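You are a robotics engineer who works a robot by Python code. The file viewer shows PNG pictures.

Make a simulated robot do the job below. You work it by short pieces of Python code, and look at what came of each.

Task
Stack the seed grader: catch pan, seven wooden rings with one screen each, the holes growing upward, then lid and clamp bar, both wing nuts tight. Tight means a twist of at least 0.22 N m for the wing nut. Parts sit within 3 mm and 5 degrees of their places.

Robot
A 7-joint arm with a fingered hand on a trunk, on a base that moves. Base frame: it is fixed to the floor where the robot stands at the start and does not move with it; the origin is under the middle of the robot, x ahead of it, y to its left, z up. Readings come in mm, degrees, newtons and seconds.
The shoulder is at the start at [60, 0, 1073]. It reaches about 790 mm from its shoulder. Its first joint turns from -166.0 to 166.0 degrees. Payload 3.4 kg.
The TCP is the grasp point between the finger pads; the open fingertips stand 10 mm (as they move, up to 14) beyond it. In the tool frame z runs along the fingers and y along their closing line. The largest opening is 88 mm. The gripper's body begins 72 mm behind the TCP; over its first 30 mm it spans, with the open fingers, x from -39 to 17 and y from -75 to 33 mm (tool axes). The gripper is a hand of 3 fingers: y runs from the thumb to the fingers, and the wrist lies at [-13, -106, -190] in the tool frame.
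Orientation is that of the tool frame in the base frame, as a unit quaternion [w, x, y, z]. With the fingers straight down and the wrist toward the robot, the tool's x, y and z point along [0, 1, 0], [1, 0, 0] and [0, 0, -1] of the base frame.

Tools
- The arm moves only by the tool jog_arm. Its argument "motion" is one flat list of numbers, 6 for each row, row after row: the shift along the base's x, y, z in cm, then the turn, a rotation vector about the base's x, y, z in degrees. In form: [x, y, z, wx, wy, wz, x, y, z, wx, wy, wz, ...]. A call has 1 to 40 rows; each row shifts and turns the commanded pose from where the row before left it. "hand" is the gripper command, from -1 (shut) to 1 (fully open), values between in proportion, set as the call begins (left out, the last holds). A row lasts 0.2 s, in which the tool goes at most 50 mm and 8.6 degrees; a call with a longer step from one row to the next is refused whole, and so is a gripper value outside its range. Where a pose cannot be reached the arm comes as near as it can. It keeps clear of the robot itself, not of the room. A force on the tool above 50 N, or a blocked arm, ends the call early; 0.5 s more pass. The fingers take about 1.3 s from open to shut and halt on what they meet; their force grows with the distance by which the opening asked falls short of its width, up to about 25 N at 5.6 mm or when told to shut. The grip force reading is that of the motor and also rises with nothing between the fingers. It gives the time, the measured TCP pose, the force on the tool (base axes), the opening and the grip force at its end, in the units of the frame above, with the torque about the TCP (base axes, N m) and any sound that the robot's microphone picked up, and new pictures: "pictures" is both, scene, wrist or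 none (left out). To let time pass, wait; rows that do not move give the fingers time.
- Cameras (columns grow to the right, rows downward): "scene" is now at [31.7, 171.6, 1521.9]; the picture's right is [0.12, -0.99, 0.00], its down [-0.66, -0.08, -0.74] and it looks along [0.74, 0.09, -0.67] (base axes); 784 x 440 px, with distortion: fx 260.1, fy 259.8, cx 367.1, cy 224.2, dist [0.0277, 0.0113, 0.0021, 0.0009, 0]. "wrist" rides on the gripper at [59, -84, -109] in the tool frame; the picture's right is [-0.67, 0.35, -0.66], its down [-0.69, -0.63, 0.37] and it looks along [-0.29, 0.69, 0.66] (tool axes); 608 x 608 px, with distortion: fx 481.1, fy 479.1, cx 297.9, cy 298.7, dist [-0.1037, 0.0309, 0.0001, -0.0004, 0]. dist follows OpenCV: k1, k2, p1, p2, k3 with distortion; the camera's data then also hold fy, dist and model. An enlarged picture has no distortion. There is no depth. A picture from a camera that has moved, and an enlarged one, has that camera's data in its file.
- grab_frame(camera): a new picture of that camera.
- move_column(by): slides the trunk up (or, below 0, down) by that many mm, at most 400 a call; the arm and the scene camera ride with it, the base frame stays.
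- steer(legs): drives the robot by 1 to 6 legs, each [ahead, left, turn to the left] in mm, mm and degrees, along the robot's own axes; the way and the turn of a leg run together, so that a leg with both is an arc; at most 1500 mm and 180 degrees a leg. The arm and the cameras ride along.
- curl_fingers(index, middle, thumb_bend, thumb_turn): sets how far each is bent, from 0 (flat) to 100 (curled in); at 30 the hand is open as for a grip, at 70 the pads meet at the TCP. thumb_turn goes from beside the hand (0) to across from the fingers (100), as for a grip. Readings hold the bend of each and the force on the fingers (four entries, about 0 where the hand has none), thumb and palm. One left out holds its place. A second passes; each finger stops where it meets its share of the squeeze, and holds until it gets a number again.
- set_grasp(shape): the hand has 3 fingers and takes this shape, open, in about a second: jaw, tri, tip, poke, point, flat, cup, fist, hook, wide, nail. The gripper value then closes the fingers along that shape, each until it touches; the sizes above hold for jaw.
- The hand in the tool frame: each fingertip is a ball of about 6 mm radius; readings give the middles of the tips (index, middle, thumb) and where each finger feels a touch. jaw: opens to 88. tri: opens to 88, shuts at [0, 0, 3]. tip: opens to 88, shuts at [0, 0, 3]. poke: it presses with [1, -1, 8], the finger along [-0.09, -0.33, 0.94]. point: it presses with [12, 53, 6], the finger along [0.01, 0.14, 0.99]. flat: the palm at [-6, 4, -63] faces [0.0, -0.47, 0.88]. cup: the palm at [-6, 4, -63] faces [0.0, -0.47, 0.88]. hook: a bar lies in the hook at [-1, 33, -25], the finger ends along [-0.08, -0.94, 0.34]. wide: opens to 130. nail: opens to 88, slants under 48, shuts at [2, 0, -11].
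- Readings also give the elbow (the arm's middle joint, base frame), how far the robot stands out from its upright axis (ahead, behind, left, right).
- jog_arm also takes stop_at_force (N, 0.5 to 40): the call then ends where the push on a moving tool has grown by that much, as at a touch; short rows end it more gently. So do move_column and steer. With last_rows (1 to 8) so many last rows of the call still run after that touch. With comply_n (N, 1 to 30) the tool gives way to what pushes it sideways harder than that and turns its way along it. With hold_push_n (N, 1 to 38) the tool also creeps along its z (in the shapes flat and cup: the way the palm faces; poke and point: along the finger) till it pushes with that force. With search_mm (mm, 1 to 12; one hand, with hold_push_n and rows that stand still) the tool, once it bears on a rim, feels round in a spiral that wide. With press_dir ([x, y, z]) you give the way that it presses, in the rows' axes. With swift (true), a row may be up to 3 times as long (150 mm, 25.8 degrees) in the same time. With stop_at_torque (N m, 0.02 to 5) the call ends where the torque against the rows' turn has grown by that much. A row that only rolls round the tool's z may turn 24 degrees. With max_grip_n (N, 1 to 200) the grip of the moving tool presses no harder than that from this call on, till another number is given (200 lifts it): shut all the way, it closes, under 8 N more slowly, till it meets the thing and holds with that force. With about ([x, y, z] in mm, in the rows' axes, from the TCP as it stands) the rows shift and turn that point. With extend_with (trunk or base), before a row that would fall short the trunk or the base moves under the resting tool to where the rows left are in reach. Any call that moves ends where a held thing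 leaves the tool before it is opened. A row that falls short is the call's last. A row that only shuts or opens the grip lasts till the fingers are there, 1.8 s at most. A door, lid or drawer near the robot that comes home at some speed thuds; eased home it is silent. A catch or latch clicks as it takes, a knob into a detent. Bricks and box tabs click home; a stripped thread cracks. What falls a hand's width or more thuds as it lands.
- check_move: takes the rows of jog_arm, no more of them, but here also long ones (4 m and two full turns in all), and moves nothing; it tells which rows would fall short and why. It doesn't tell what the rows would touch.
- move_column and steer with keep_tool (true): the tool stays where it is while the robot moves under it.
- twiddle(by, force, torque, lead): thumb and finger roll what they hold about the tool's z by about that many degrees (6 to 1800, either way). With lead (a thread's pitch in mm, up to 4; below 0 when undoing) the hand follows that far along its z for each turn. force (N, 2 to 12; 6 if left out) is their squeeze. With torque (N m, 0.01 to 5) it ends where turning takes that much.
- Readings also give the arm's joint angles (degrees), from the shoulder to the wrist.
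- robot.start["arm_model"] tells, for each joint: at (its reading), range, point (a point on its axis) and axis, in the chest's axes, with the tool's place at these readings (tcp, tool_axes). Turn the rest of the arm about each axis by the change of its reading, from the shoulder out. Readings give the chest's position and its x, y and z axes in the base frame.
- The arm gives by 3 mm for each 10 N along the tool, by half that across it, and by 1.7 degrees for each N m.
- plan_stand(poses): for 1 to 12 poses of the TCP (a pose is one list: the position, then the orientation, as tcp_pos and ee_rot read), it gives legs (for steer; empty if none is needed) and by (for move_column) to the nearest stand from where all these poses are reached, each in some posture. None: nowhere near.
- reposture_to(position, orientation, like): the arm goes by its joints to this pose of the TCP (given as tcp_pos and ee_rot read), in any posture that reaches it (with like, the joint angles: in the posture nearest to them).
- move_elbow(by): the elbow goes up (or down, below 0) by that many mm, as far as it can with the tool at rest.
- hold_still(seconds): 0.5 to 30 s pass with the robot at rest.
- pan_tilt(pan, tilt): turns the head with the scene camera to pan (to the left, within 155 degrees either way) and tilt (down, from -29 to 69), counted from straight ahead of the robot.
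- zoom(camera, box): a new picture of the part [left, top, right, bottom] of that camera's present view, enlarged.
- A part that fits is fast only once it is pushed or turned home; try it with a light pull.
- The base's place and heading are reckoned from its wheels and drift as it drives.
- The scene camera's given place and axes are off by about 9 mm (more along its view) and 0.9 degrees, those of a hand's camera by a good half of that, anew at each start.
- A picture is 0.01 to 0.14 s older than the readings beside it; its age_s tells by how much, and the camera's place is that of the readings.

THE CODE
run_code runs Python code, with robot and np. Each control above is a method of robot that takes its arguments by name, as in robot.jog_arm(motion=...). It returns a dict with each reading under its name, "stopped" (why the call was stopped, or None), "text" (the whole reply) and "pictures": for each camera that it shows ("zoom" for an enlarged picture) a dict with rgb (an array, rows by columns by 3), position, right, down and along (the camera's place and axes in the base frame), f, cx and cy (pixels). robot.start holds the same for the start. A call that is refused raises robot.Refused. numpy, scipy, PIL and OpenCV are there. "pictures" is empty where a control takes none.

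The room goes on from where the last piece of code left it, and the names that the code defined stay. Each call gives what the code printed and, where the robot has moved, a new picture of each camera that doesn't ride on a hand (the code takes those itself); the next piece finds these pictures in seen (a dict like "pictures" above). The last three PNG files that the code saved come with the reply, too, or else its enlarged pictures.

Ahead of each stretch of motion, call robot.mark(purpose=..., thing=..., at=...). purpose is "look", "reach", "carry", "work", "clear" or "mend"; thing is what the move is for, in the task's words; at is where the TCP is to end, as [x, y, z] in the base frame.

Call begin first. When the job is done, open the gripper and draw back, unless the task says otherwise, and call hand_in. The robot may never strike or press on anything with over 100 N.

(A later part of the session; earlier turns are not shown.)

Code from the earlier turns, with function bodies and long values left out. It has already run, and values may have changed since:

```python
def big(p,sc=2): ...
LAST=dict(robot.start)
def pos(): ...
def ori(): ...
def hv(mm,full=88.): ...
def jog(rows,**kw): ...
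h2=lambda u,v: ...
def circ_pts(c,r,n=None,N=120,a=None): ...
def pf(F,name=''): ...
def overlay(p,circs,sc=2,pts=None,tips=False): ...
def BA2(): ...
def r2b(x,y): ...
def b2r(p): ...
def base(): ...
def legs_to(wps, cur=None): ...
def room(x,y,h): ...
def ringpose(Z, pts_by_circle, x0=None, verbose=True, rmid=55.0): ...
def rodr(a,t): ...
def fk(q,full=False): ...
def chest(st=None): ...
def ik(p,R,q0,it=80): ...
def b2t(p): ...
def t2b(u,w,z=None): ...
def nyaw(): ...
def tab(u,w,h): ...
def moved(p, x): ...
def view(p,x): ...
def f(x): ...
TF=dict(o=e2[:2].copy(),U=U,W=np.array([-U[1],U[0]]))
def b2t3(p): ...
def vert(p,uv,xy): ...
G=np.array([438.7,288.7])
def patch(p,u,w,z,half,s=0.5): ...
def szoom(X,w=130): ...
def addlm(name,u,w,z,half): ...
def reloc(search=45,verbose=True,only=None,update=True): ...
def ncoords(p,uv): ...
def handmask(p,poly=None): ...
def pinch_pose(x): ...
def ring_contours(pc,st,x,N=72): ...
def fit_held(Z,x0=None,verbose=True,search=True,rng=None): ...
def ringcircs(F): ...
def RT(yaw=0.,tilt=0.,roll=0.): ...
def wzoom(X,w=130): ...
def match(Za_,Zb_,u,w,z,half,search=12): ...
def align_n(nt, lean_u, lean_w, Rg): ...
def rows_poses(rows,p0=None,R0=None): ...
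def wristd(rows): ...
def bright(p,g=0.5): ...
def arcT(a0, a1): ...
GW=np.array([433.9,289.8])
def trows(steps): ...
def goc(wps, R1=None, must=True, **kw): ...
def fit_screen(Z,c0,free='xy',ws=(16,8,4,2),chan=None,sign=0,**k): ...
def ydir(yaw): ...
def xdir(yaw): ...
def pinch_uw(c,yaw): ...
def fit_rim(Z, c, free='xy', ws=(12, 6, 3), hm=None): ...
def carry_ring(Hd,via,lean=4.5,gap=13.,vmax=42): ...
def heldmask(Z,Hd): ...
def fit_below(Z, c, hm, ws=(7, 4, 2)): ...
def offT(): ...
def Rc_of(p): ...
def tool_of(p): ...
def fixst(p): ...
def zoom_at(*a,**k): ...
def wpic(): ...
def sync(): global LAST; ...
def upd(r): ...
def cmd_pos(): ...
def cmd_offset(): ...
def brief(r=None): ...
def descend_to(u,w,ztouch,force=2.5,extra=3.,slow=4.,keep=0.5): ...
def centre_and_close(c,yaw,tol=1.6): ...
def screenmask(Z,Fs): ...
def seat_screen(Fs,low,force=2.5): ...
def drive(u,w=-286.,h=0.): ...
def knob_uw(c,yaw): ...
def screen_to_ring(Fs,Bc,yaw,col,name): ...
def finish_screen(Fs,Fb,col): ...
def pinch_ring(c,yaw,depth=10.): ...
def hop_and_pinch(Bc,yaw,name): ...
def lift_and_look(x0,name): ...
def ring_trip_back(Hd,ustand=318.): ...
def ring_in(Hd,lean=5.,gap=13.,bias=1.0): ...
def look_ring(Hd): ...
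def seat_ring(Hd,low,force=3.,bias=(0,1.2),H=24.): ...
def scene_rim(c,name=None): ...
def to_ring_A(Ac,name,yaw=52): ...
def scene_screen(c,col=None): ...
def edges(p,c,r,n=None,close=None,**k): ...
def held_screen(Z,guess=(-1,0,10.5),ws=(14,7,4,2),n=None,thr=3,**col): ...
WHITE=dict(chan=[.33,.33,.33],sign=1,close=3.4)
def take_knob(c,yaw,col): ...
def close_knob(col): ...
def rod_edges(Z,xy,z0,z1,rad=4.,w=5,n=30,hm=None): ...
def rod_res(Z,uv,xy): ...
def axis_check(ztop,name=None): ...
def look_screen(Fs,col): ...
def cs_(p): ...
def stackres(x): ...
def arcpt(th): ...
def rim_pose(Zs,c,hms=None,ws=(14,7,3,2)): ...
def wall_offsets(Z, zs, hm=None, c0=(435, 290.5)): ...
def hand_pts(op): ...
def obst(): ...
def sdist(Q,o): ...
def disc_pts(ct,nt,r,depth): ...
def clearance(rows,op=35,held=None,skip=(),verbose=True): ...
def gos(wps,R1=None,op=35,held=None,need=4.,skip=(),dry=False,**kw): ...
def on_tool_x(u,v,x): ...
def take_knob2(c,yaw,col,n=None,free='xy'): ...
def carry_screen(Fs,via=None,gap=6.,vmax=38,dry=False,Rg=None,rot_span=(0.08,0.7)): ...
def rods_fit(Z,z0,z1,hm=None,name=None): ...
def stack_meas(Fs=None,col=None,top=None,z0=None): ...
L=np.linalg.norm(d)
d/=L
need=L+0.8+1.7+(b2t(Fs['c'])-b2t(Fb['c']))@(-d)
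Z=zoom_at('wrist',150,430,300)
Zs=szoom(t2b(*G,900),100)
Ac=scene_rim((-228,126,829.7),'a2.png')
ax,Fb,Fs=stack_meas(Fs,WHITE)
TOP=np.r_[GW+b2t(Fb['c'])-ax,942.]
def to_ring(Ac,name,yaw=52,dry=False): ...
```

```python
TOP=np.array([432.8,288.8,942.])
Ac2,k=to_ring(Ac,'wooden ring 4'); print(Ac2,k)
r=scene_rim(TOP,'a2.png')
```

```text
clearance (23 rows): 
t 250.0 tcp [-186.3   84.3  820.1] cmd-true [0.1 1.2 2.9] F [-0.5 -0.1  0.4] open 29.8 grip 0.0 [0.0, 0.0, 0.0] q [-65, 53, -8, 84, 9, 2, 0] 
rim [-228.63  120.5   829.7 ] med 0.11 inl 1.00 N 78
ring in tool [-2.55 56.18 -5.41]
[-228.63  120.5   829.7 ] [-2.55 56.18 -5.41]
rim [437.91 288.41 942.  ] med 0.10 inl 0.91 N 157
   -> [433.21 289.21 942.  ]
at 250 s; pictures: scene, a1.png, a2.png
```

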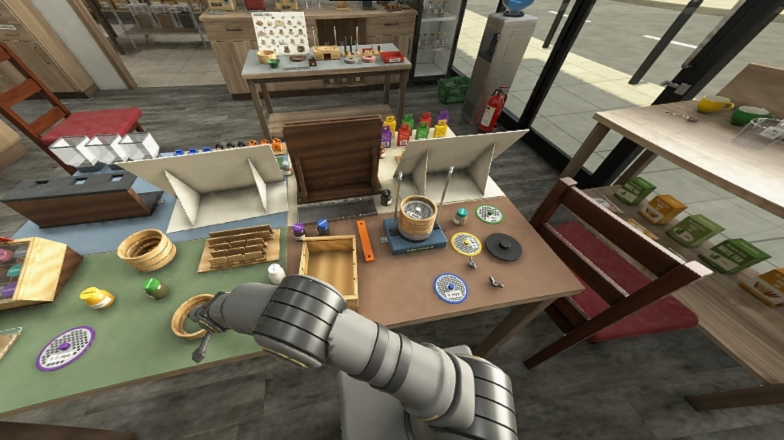

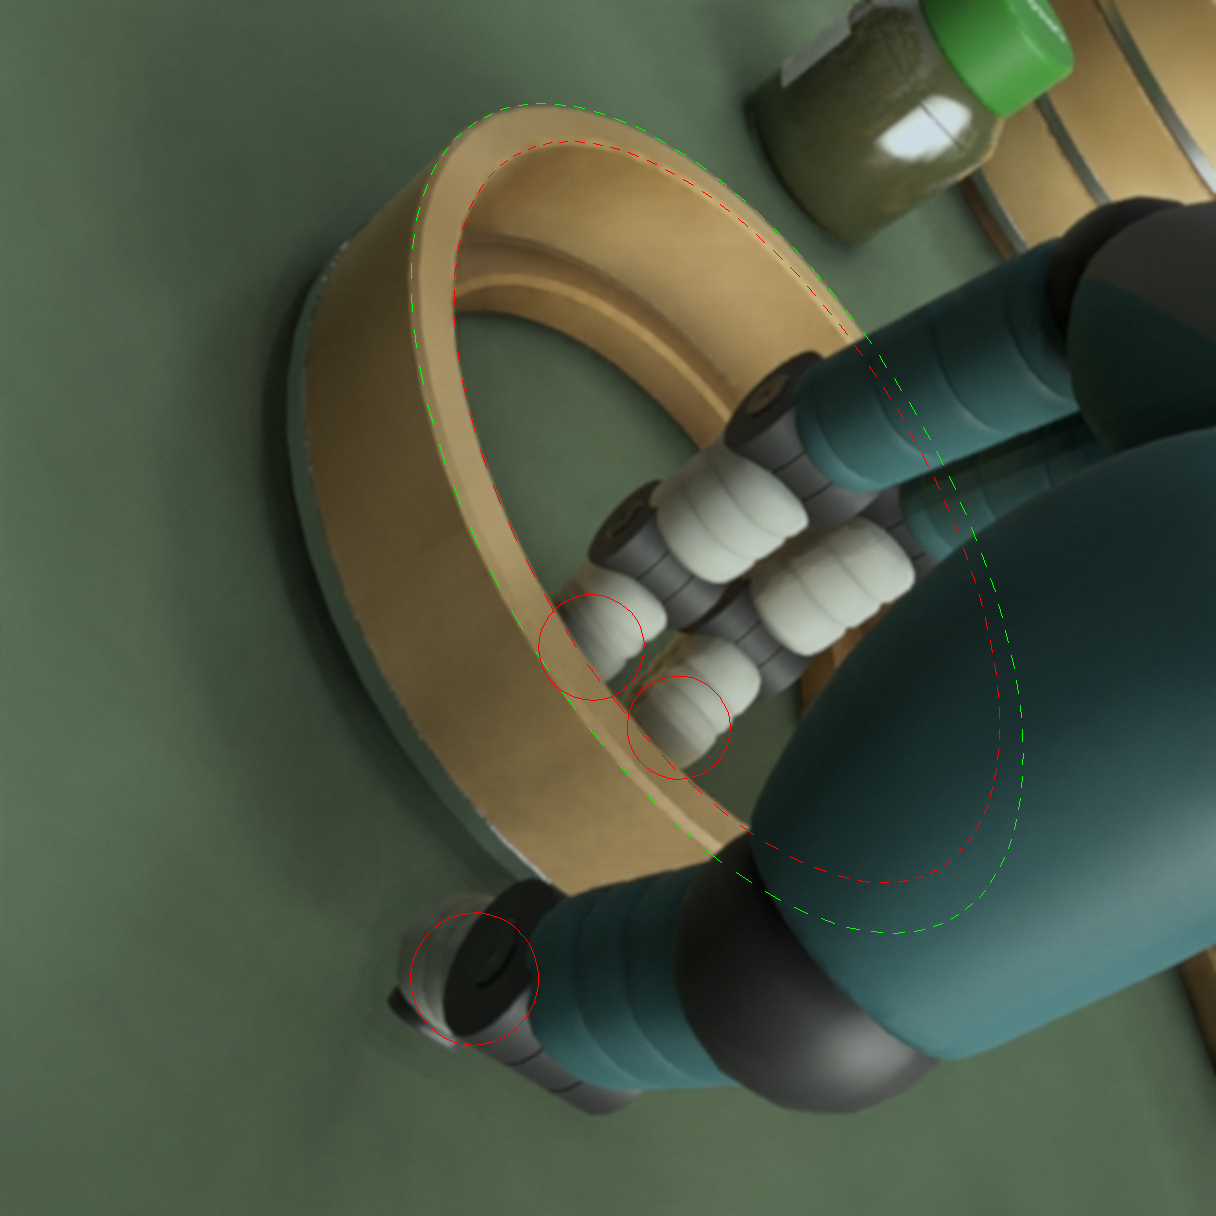

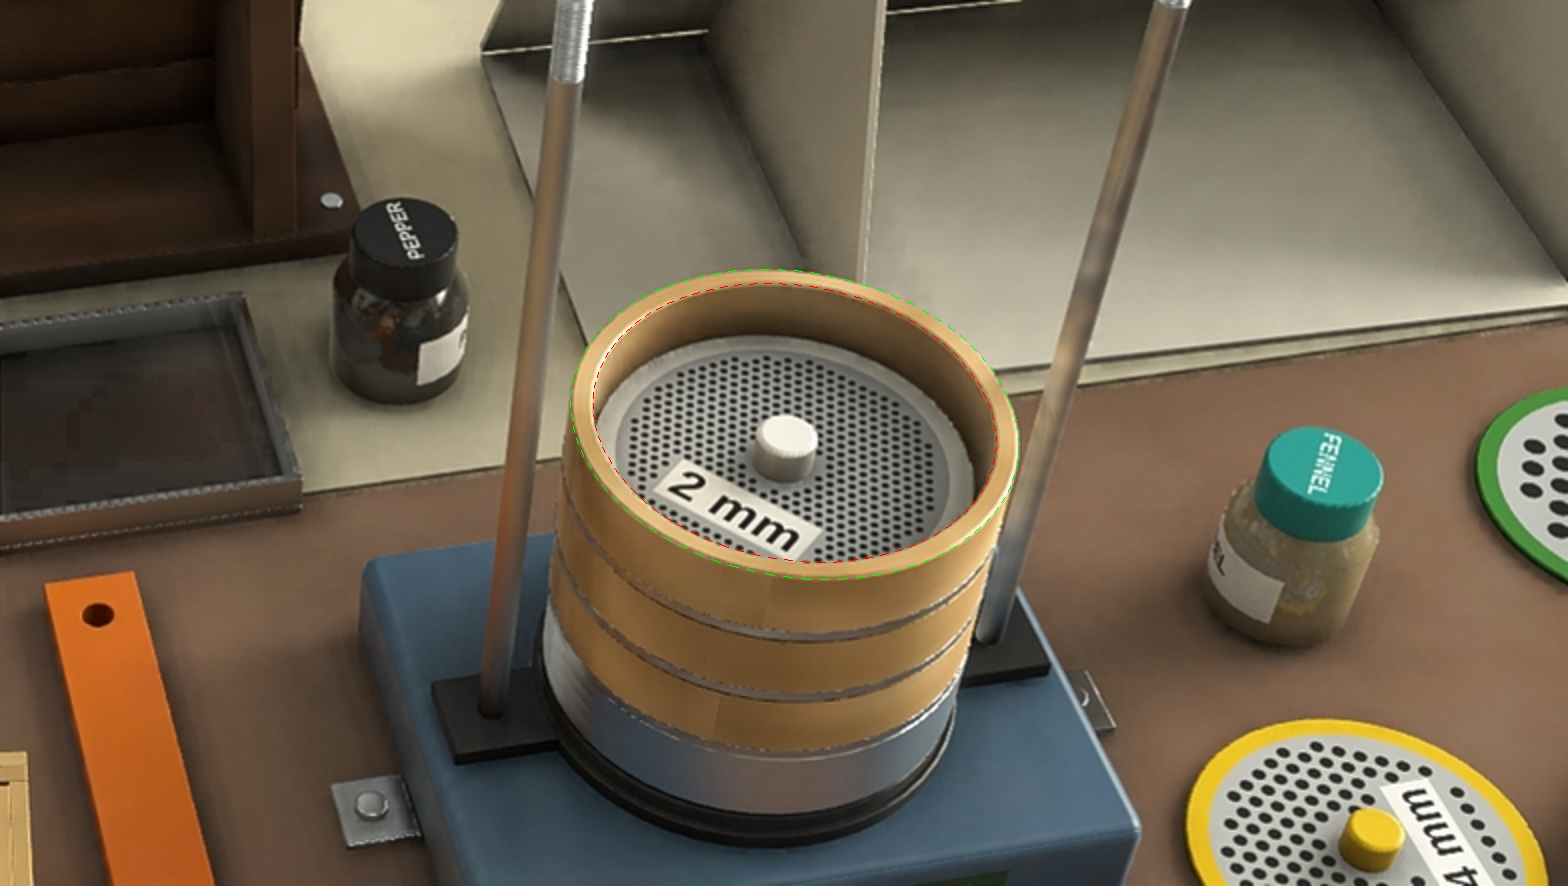

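```python
TOP=np.array([433.1,289.1,942.])
jog([[0]*6]*2,hand=-1,max_grip_n=200); brief()
Hd=lift_and_look([0,10,2,9,0,0],'wooden ring 4')
```

```text
t 252.1 tcp [-184.9   85.8  821.7] cmd-true [-1.3 -0.1  1.3] F [ 0.3  0.5 -1.3] open 0.0 grip 25.1 [17.6, 7.8, 25.3] q [-64, 53, -8, 85, 9, 2, 0] 
   >> mean force: [-0.19, 0.04, 0.46] / touch: [[6.4, 2.0, 3.8], [-8.5, 3.1, 3.0], [-0.4, -3.6, 2.9]]
t 253.7 tcp [-185.    86.7  855.7] cmd-true [ 0.1 -0.7 -0.3] F [ 0.1 -0.4 -0.2] open 0.0 grip 24.9 [16.2, 9.0, 25.2] q [-65, 48, -9, 86, 9, 6, 0] 
   >> touch: [[5.0, 2.7, 4.1], [-8.8, 4.4, 2.8], [-0.8, -3.0, 3.5]]
held: yaw -3.8 tilt 7.8 roll -2.0 depth 10.4 slack 1.3 0.0 | table c [-231.39  118.91  859.78] lean u,w [-3.93  0.6 ] med 0.11 N 176
at 254 s; pictures: scene, a1.png
```

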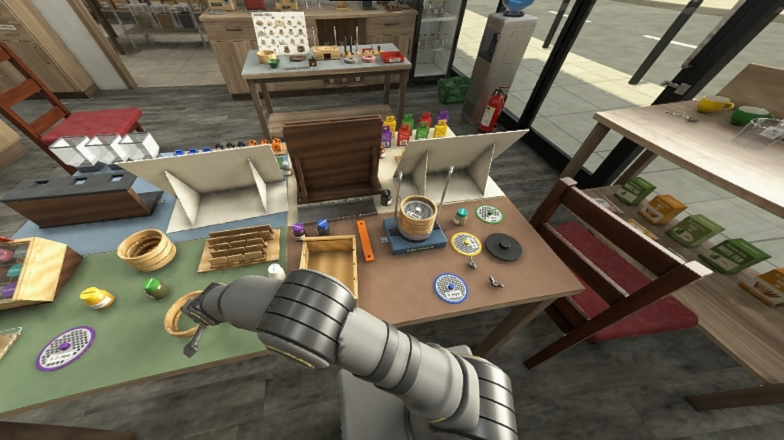

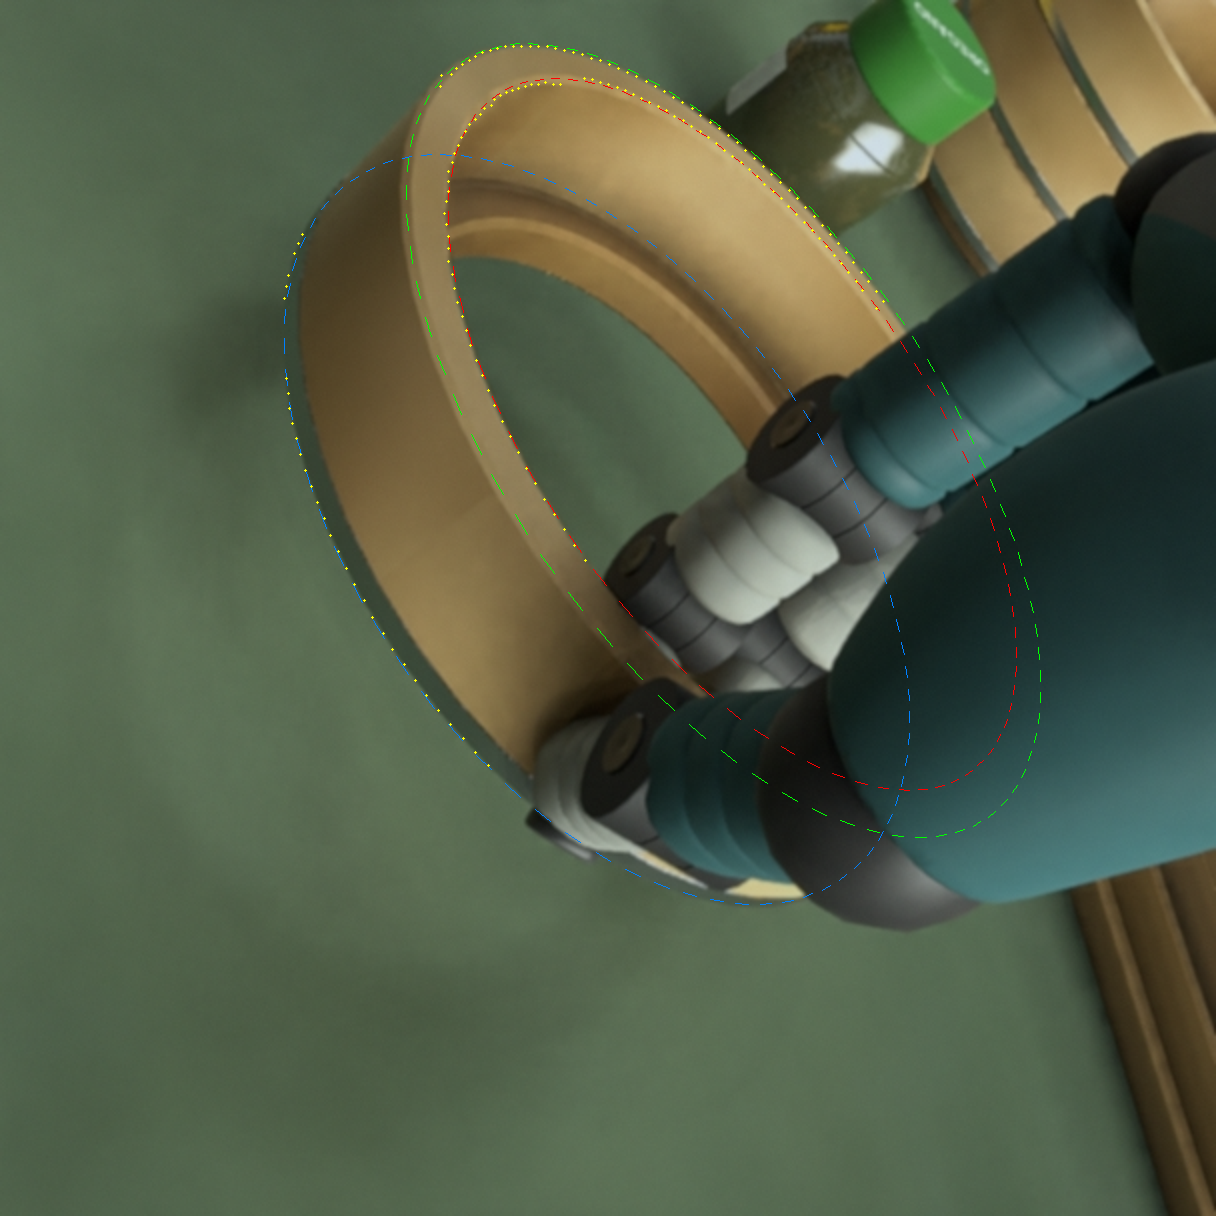

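```python
def ring_pts(Hd):
    ct,nt=Hd['ct'],Hd['nt']; return np.r_[circ_pts(ct,58.2,nt,N=36),circ_pts(ct-24*nt,58.2,nt,N=36),circ_pts(ct-29.2*nt,51,nt,N=36)]
def carry_ring(Hd,via,lean=5.,gap=13.,vmax=42,dry=False,rot_span=(0.08,0.72)):
    R1=align_n(Hd['nt'],0,lean,RT(0,-5))
    pre=t2b(TOP[0],TOP[1]+0.8,TOP[2]+29+gap)-R1@Hd['ct']; tp=b2t3(pre)
    zc=max(945.,tp[2]+16)
    v=via(zc); wps=[t2b(*x) for x in v]+[t2b(tp[0],135,zc),t2b(tp[0],tp[1]-6,tp[2]+10),pre]
    bl=[35]*len(v)+[38,12]
    return gos(wps,R1,op=4,held=ring_pts(Hd),need=6,vmax=vmax,acc=8,blend=bl,rot_span=rot_span,dry=dry)
via=lambda zc:[(-170,85,940),(100,100,zc-20),(330,110,zc)]
carry_ring(Hd,via,dry=True)
carry_ring(Hd,via); brief()
Hd,Fb=look_ring(Hd)
```

```text
clearance (24 rows): stack 8.5 (row 23, pt 142), rodL 11.0 (row 23, pt 43), rodR 12.6 (row 23, pt 61)
every row is in reach
wrist distance 242.0 466.0
clearance (24 rows): stack 8.5 (row 23, pt 142), rodL 11.0 (row 23, pt 43), rodR 12.6 (row 23, pt 61)
t 259.9 tcp [436.2 231.  983.1] cmd-true [-0.   2.3 -1.7] F [-0.3  0.6 -1.4] open 0.0 grip 25.0 [18.7, 6.0, 24.6] q [-93, -55, -93, 111, -74, 38, 28] 
   >> touch: [[6.0, 4.1, 3.4], [-8.0, 2.0, 2.2], [2.0, -2.2, 3.3]]
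held: yaw 6.2 tilt 8.3 roll 0.8 depth 10.5 slack 0.5 -0.0 | table c [443.39 286.57 985.36] lean u,w [2.54 5.23] med 0.27 N 164
below [432.62 288.27 942.  ] med 0.07 inl 1.00 N 53
at 260 s; pictures: scene, a1.png
```

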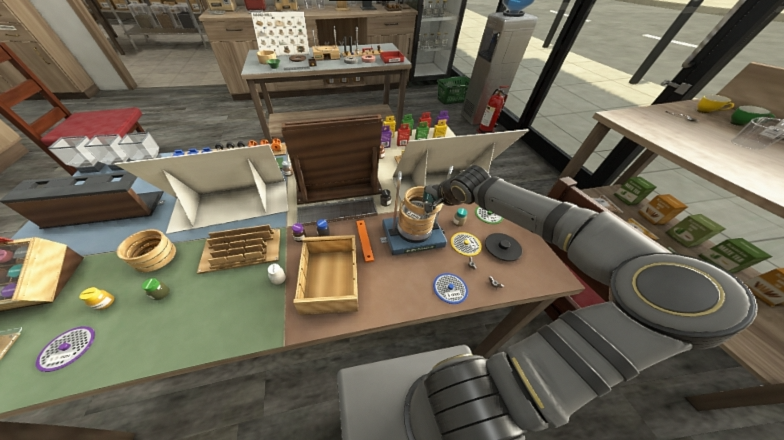

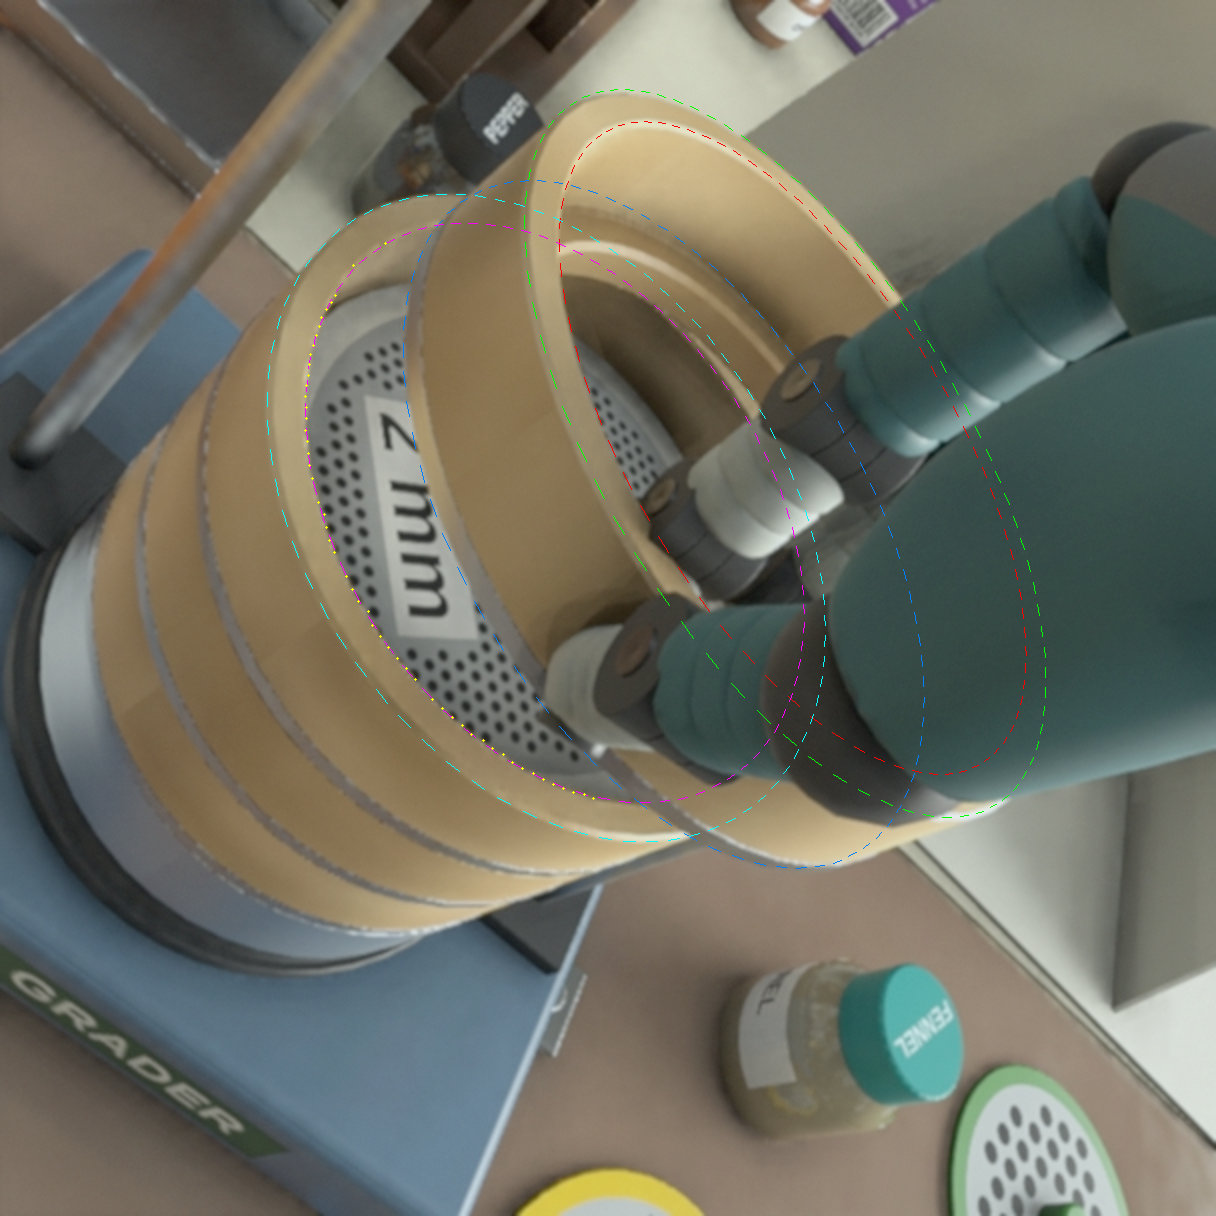

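```python
Z=zoom_at('wrist',330,310,400); H2=fit_held(Z,Hd['x'],rng=(9,4,6)); overlay(bright(Z,.7),ringcircs(H2),pts=H2['pts']).save('a1.png')
Zs=szoom(t2b(*G,960),110); overlay(cs_(Zs),ringcircs(H2)+[(t2b(*TOP),57.8)]).save('a2.png'); print(LAST['elbow'],b2t3(LAST['elbow']))
```

```text
held: yaw 6.4 tilt 8.1 roll 1.0 depth 10.1 slack 0.7 -0.1 | table c [443.62 286.64 985.04] lean u,w [2.72 5.06] med 0.23 N 150
[1654.0, -577.5, 1227.3] [ 524.36 -181.96 1227.3 ]
at 260 s; pictures: a1.png, a2.png
```

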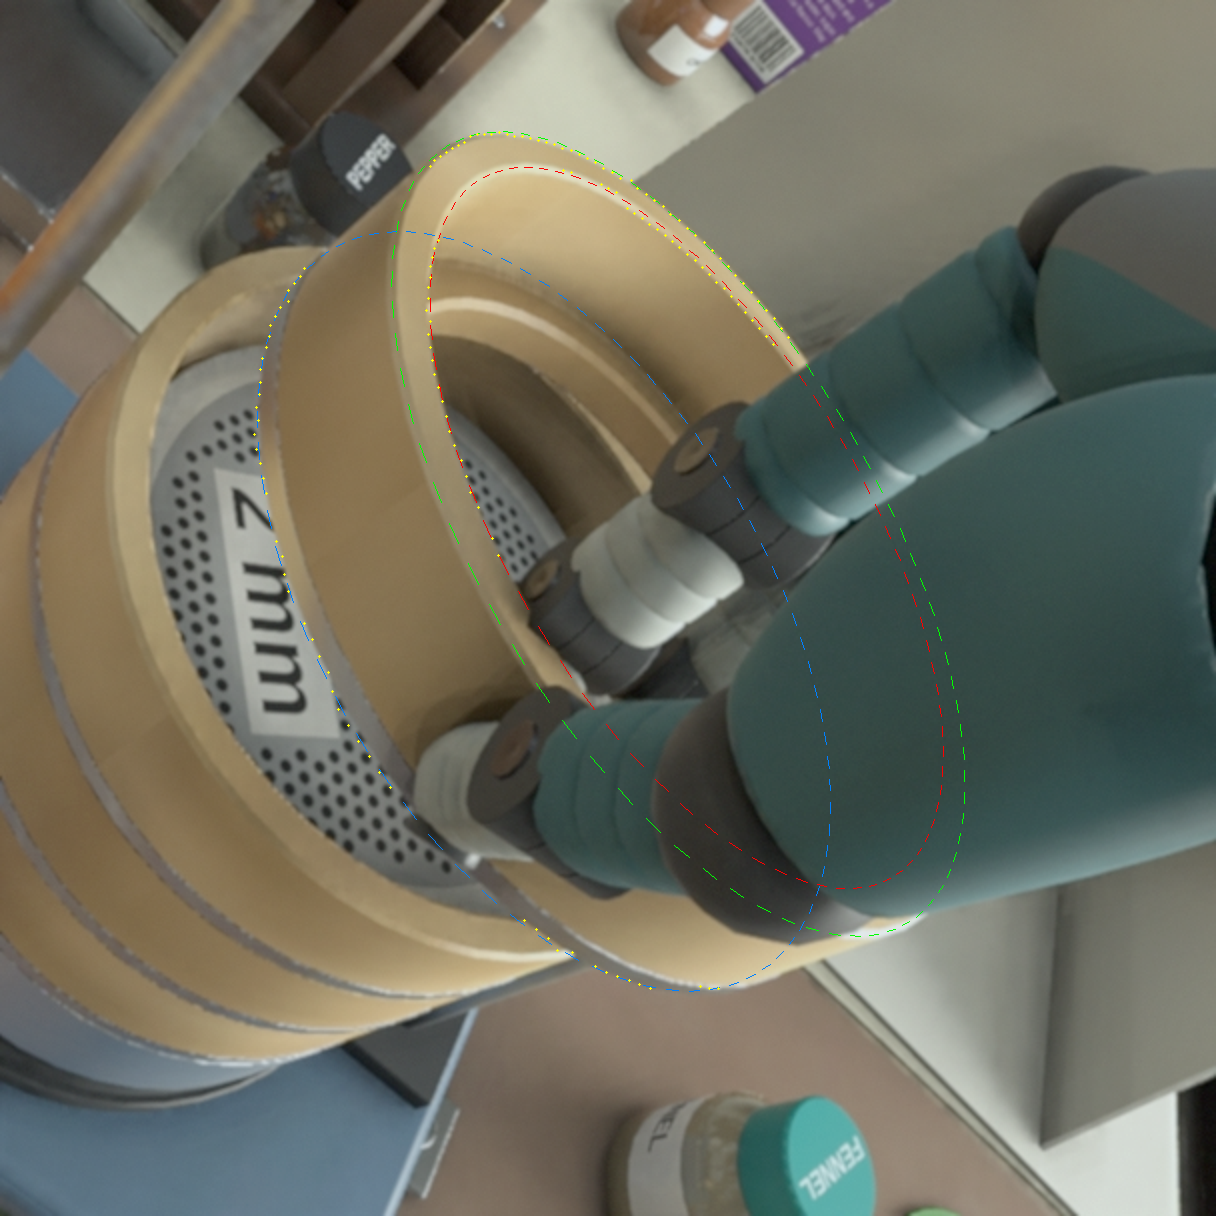

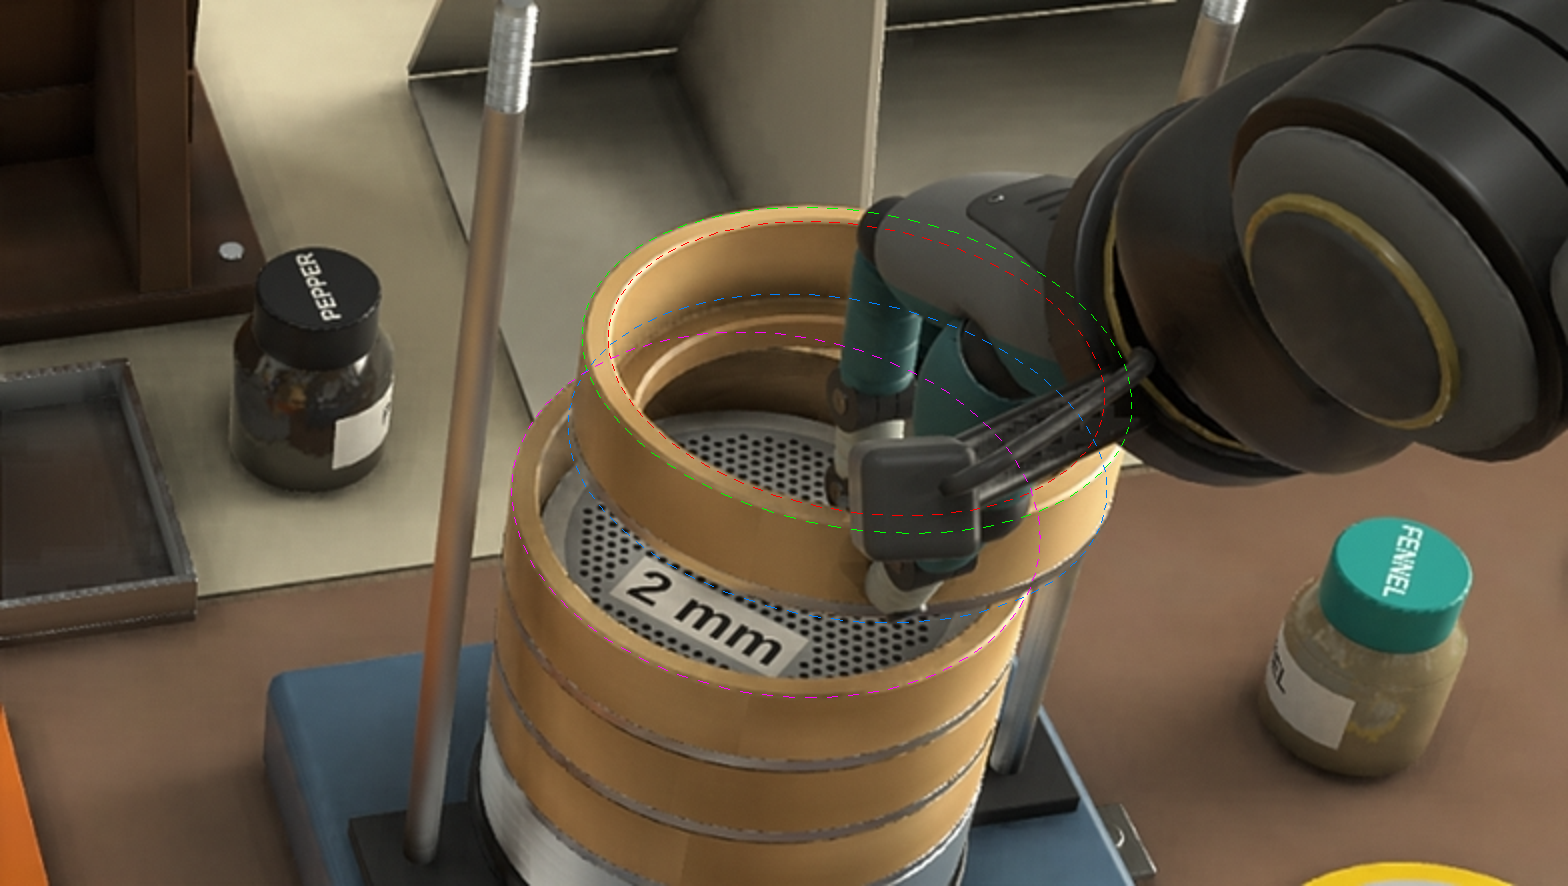

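```python
def ring_over(Hd,low,lean=5.,gap=10.,bias=(0.4,0.9)):
    R1=align_n(Hd['nt'],0,lean,ori()); pre=t2b(low[0]+bias[0],low[1]+bias[1]+0.7,low[2]+29+gap)-R1@Hd['ct']
    goc([pre],R1,vmax=5,acc=3); brief()
Hd=H2; ring_over(Hd,b2t3(Fb['c']))
Hd,Fb=look_ring(Hd)
```

```text
t 261.0 tcp [424.3 234.4 978.6] cmd-true [ 1.6 -0.1 -0.2] F [-0.1 -1.1 -0.6] open 0.0 grip 25.1 [17.7, 7.4, 25.2] q [-96, -51, -94, 112, -77, 37, 33] 
   >> touch: [[6.3, 3.8, 4.1], [-9.2, 1.8, 2.0], [1.9, -3.2, 2.4]]
held: yaw 4.9 tilt 8.9 roll 0.3 depth 11.0 slack 0.2 -0.0 | table c [430.16 289.89 980.97] lean u,w [-0.44  6.07] med 0.26 N 169
below [431.96 288.78 942.  ] med 0.09 inl 1.00 N 48
at 261 s; pictures: scene, a1.png
```

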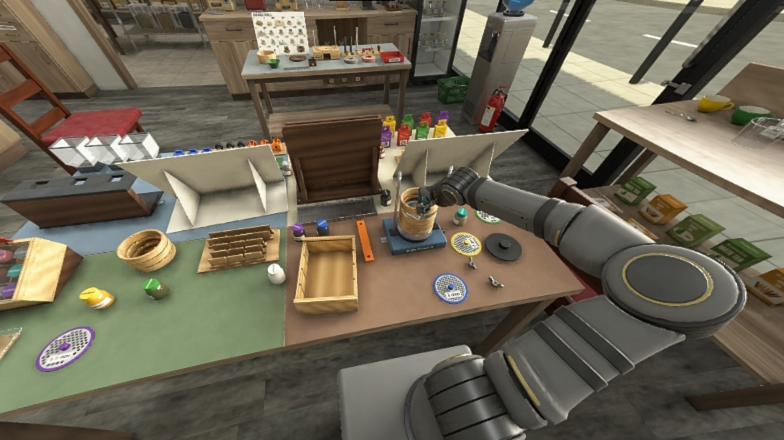

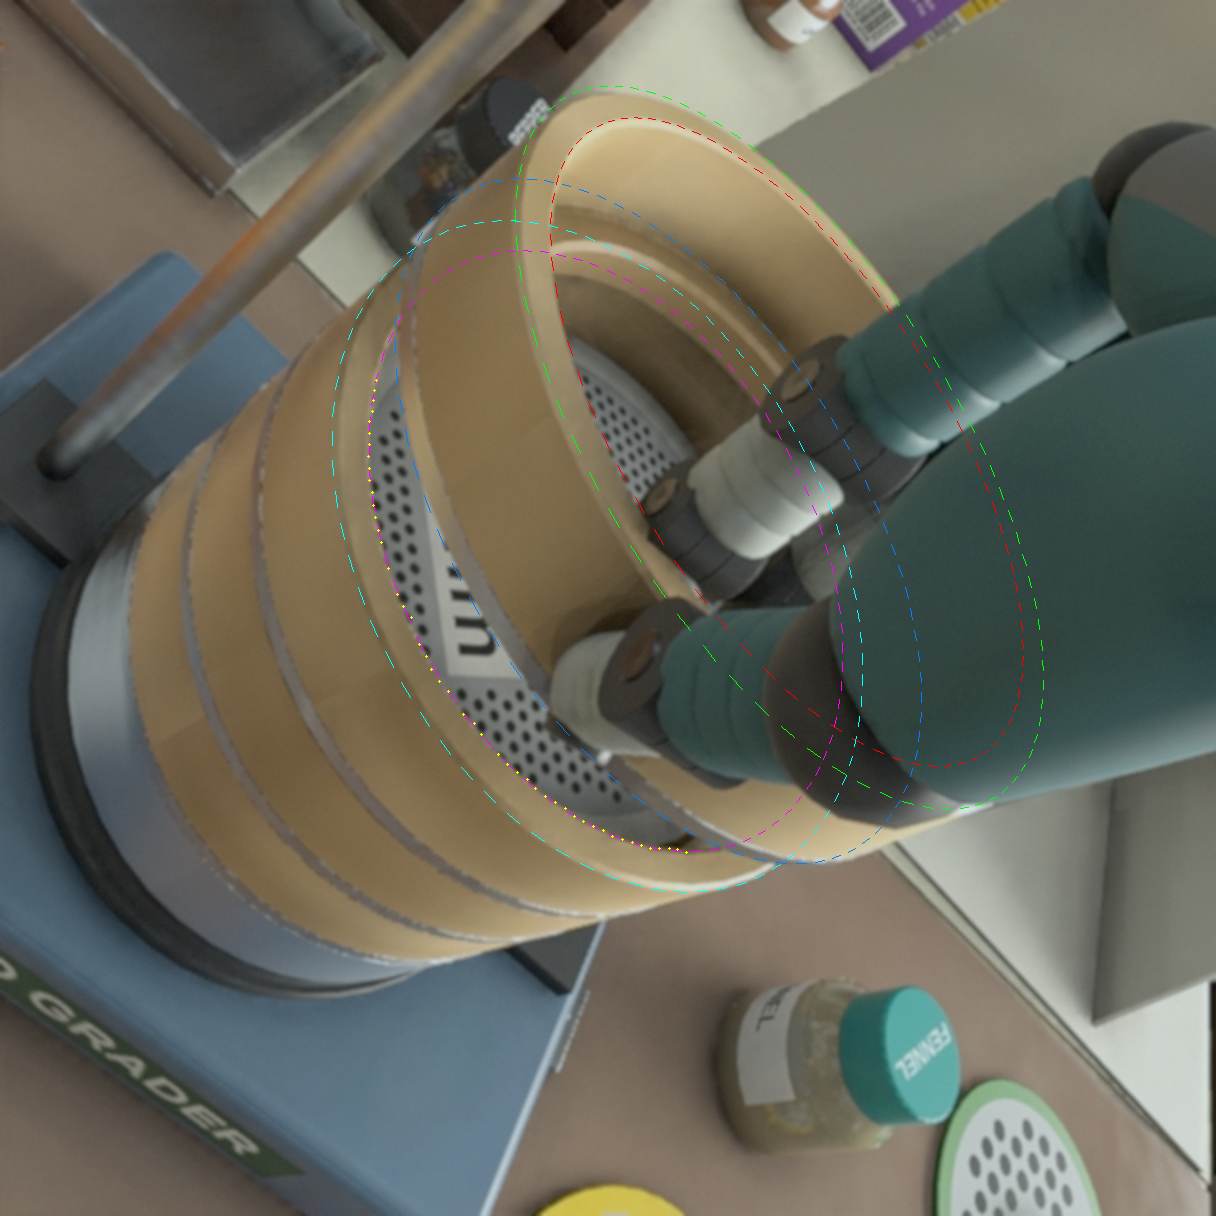

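```python
Z=zoom_at('wrist',330,310,400); H2=fit_held(Z,H2['x'],search=False); overlay(bright(Z,.7),ringcircs(H2),pts=H2['pts']).save('a1.png')
Hd=H2
Hd=seat_ring(Hd,b2t3(Fb['c']),bias=(0.6,0.9))
```

```text
held: yaw 5.6 tilt 8.4 roll 0.4 depth 10.1 slack 0.8 -0.0 | table c [430.96 290.3  980.43] lean u,w [-0.35  5.62] med 0.19 N 153
t 263.3 tcp [427.2 235.3 962.6] cmd-true [-0.6 -0.8 -0.8] F [0.2 0.8 0.1] open 0.0 grip 25.3 [17.0, 7.8, 24.3] q [-97, -51, -98, 113, -80, 34, 36] | stopped
   >> touch: [[5.8, 2.3, 3.7], [-9.2, 3.3, 2.0], [0.0, -3.4, 3.3]] / stopped in row 9
miss [1.33 0.74 3.76]
held: yaw 0.5 tilt 2.6 roll 3.2 depth 10.3 slack 0.8 -0.0 | table c [429.34 290.64 970.24] lean u,w [ 2.66 -0.28] med 0.20 N 157
against its place [-2.62  1.85  4.24]
at 263 s; pictures: scene, a1.png, a2.png
```

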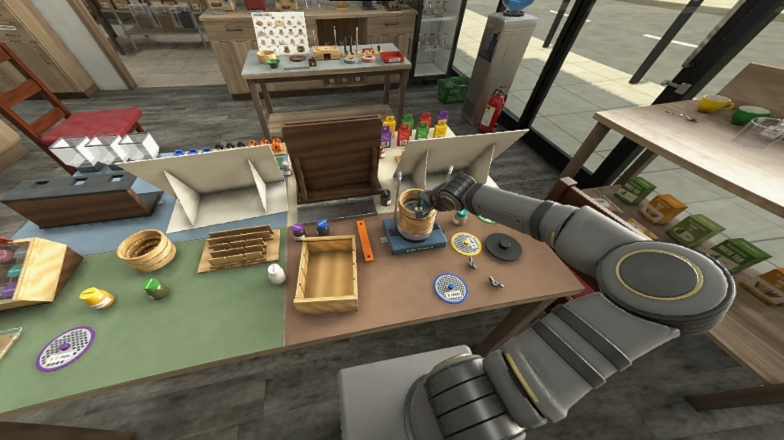

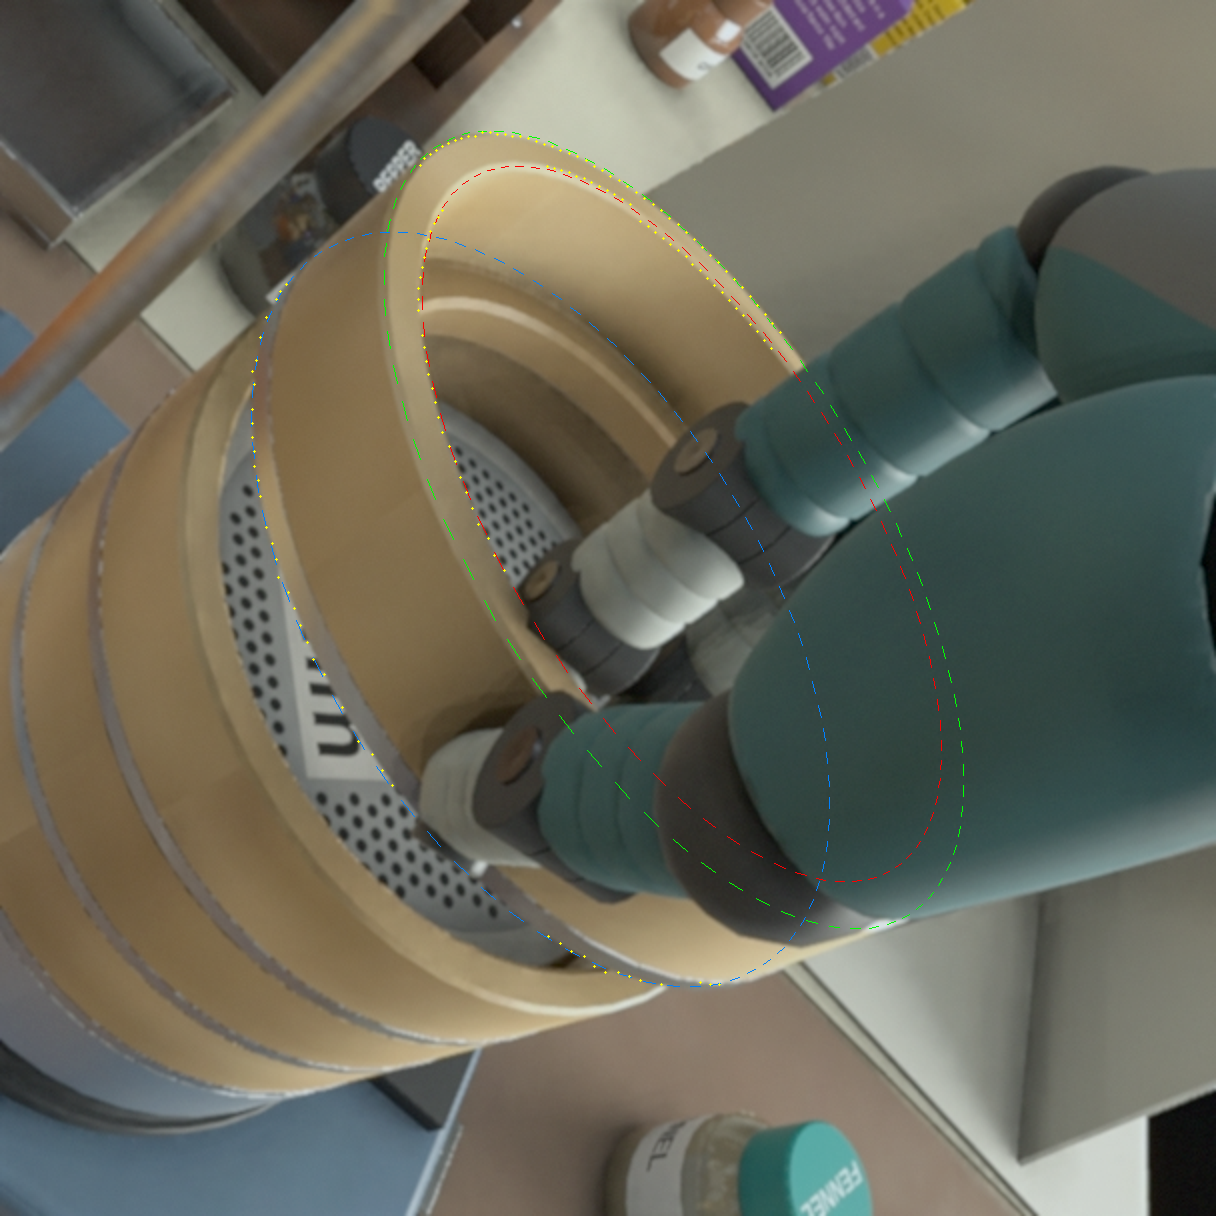

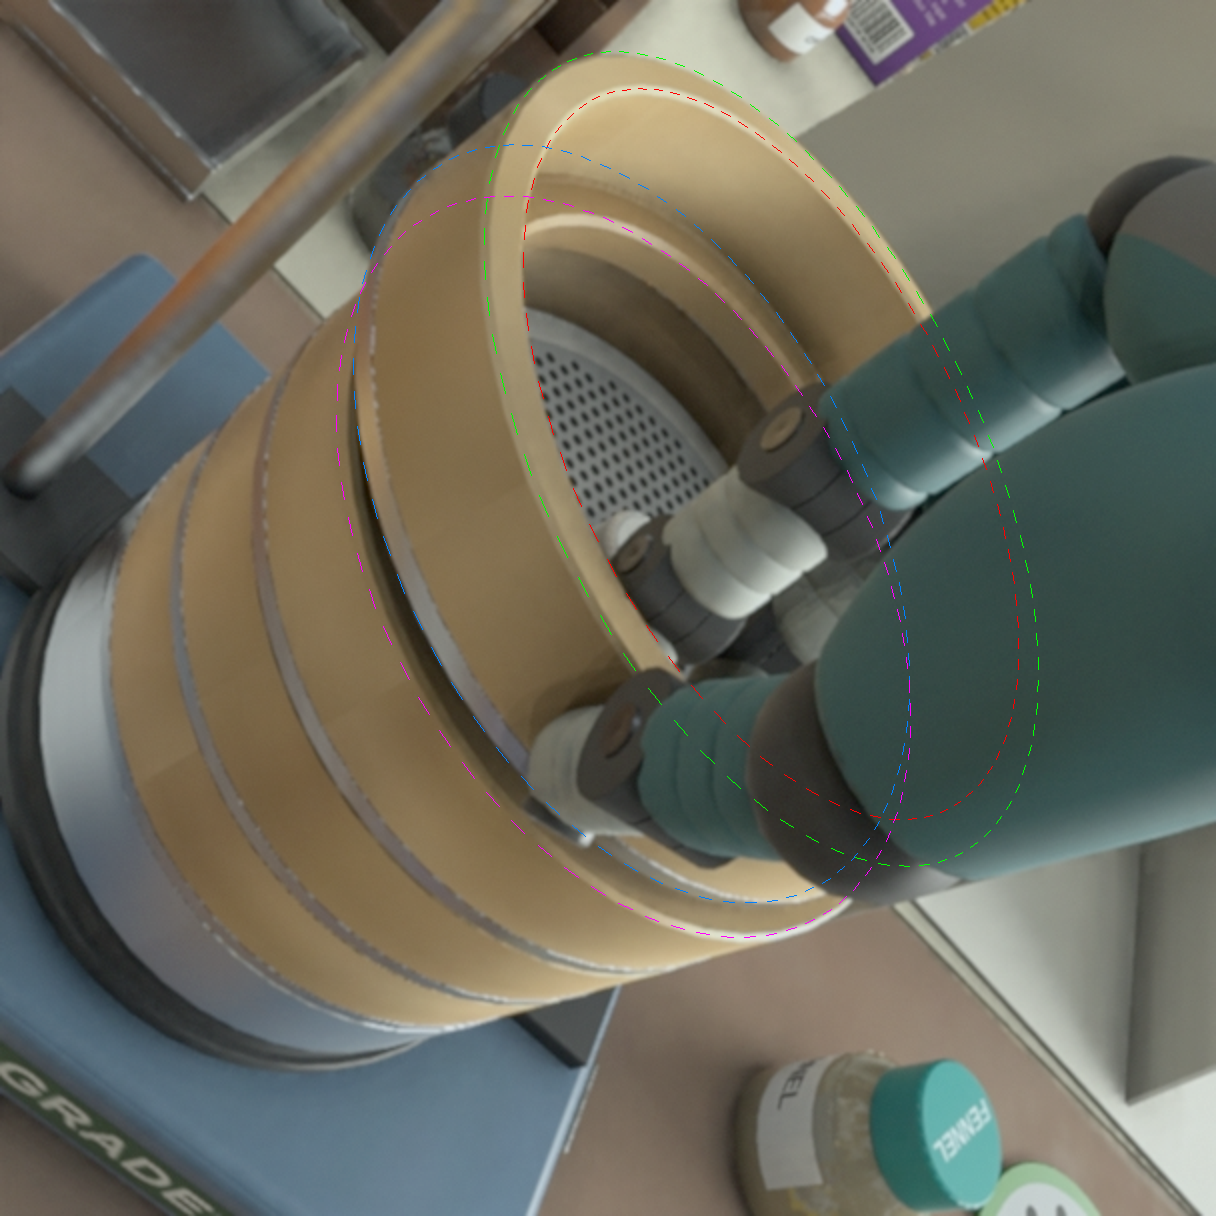

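```python
low=b2t3(Fb['c'])
robot.mark(purpose='carry',thing='wooden ring 4',at=[float(x) for x in t2b(431,233.5,958.5)])
jog(trows([(1.5,-0.7,0.4),(1.5,-0.7,0.3),(1.0,-0.4,-0.6),(0,0,-1.5),(0,0,-1.5),(0,0,-1.5),(0,0,-1.2)]),stop_at_force=3.5); brief()
Z=zoom_at('wrist',300,320,420); H2=fit_held(Z,Hd['x'],rng=(6,4,3)); Fb=fit_below(Z,t2b(*low),heldmask(Z,H2)) if False else Fb
overlay(bright(Z,.7),ringcircs(H2)+[(t2b(*low),57.8)]).save('a2.png'); print('against its place',b2t3(H2['c'])-low-[0,0,24])
```

```text
t 265.1 tcp [430.9 234.  961.1] cmd-true [-0.2 -1.3 -0.5] F [0.2 1.2 0.4] open 0.0 grip 24.5 [17.1, 8.3, 24.5] q [-96, -52, -98, 113, -79, 34, 35] | stopped
   >> touch: [[6.7, 2.7, 4.0], [-9.7, 3.1, 1.7], [-0.3, -3.5, 2.5]] / stopped in row 7
held: yaw -0.5 tilt 2.7 roll 3.7 depth 10.2 slack 0.9 0.0 | table c [432.03 289.45 968.44] lean u,w [3.02 0.02] med 0.17 N 159
against its place [0.07 0.67 2.44]
at 265 s; pictures: scene, a2.png
```

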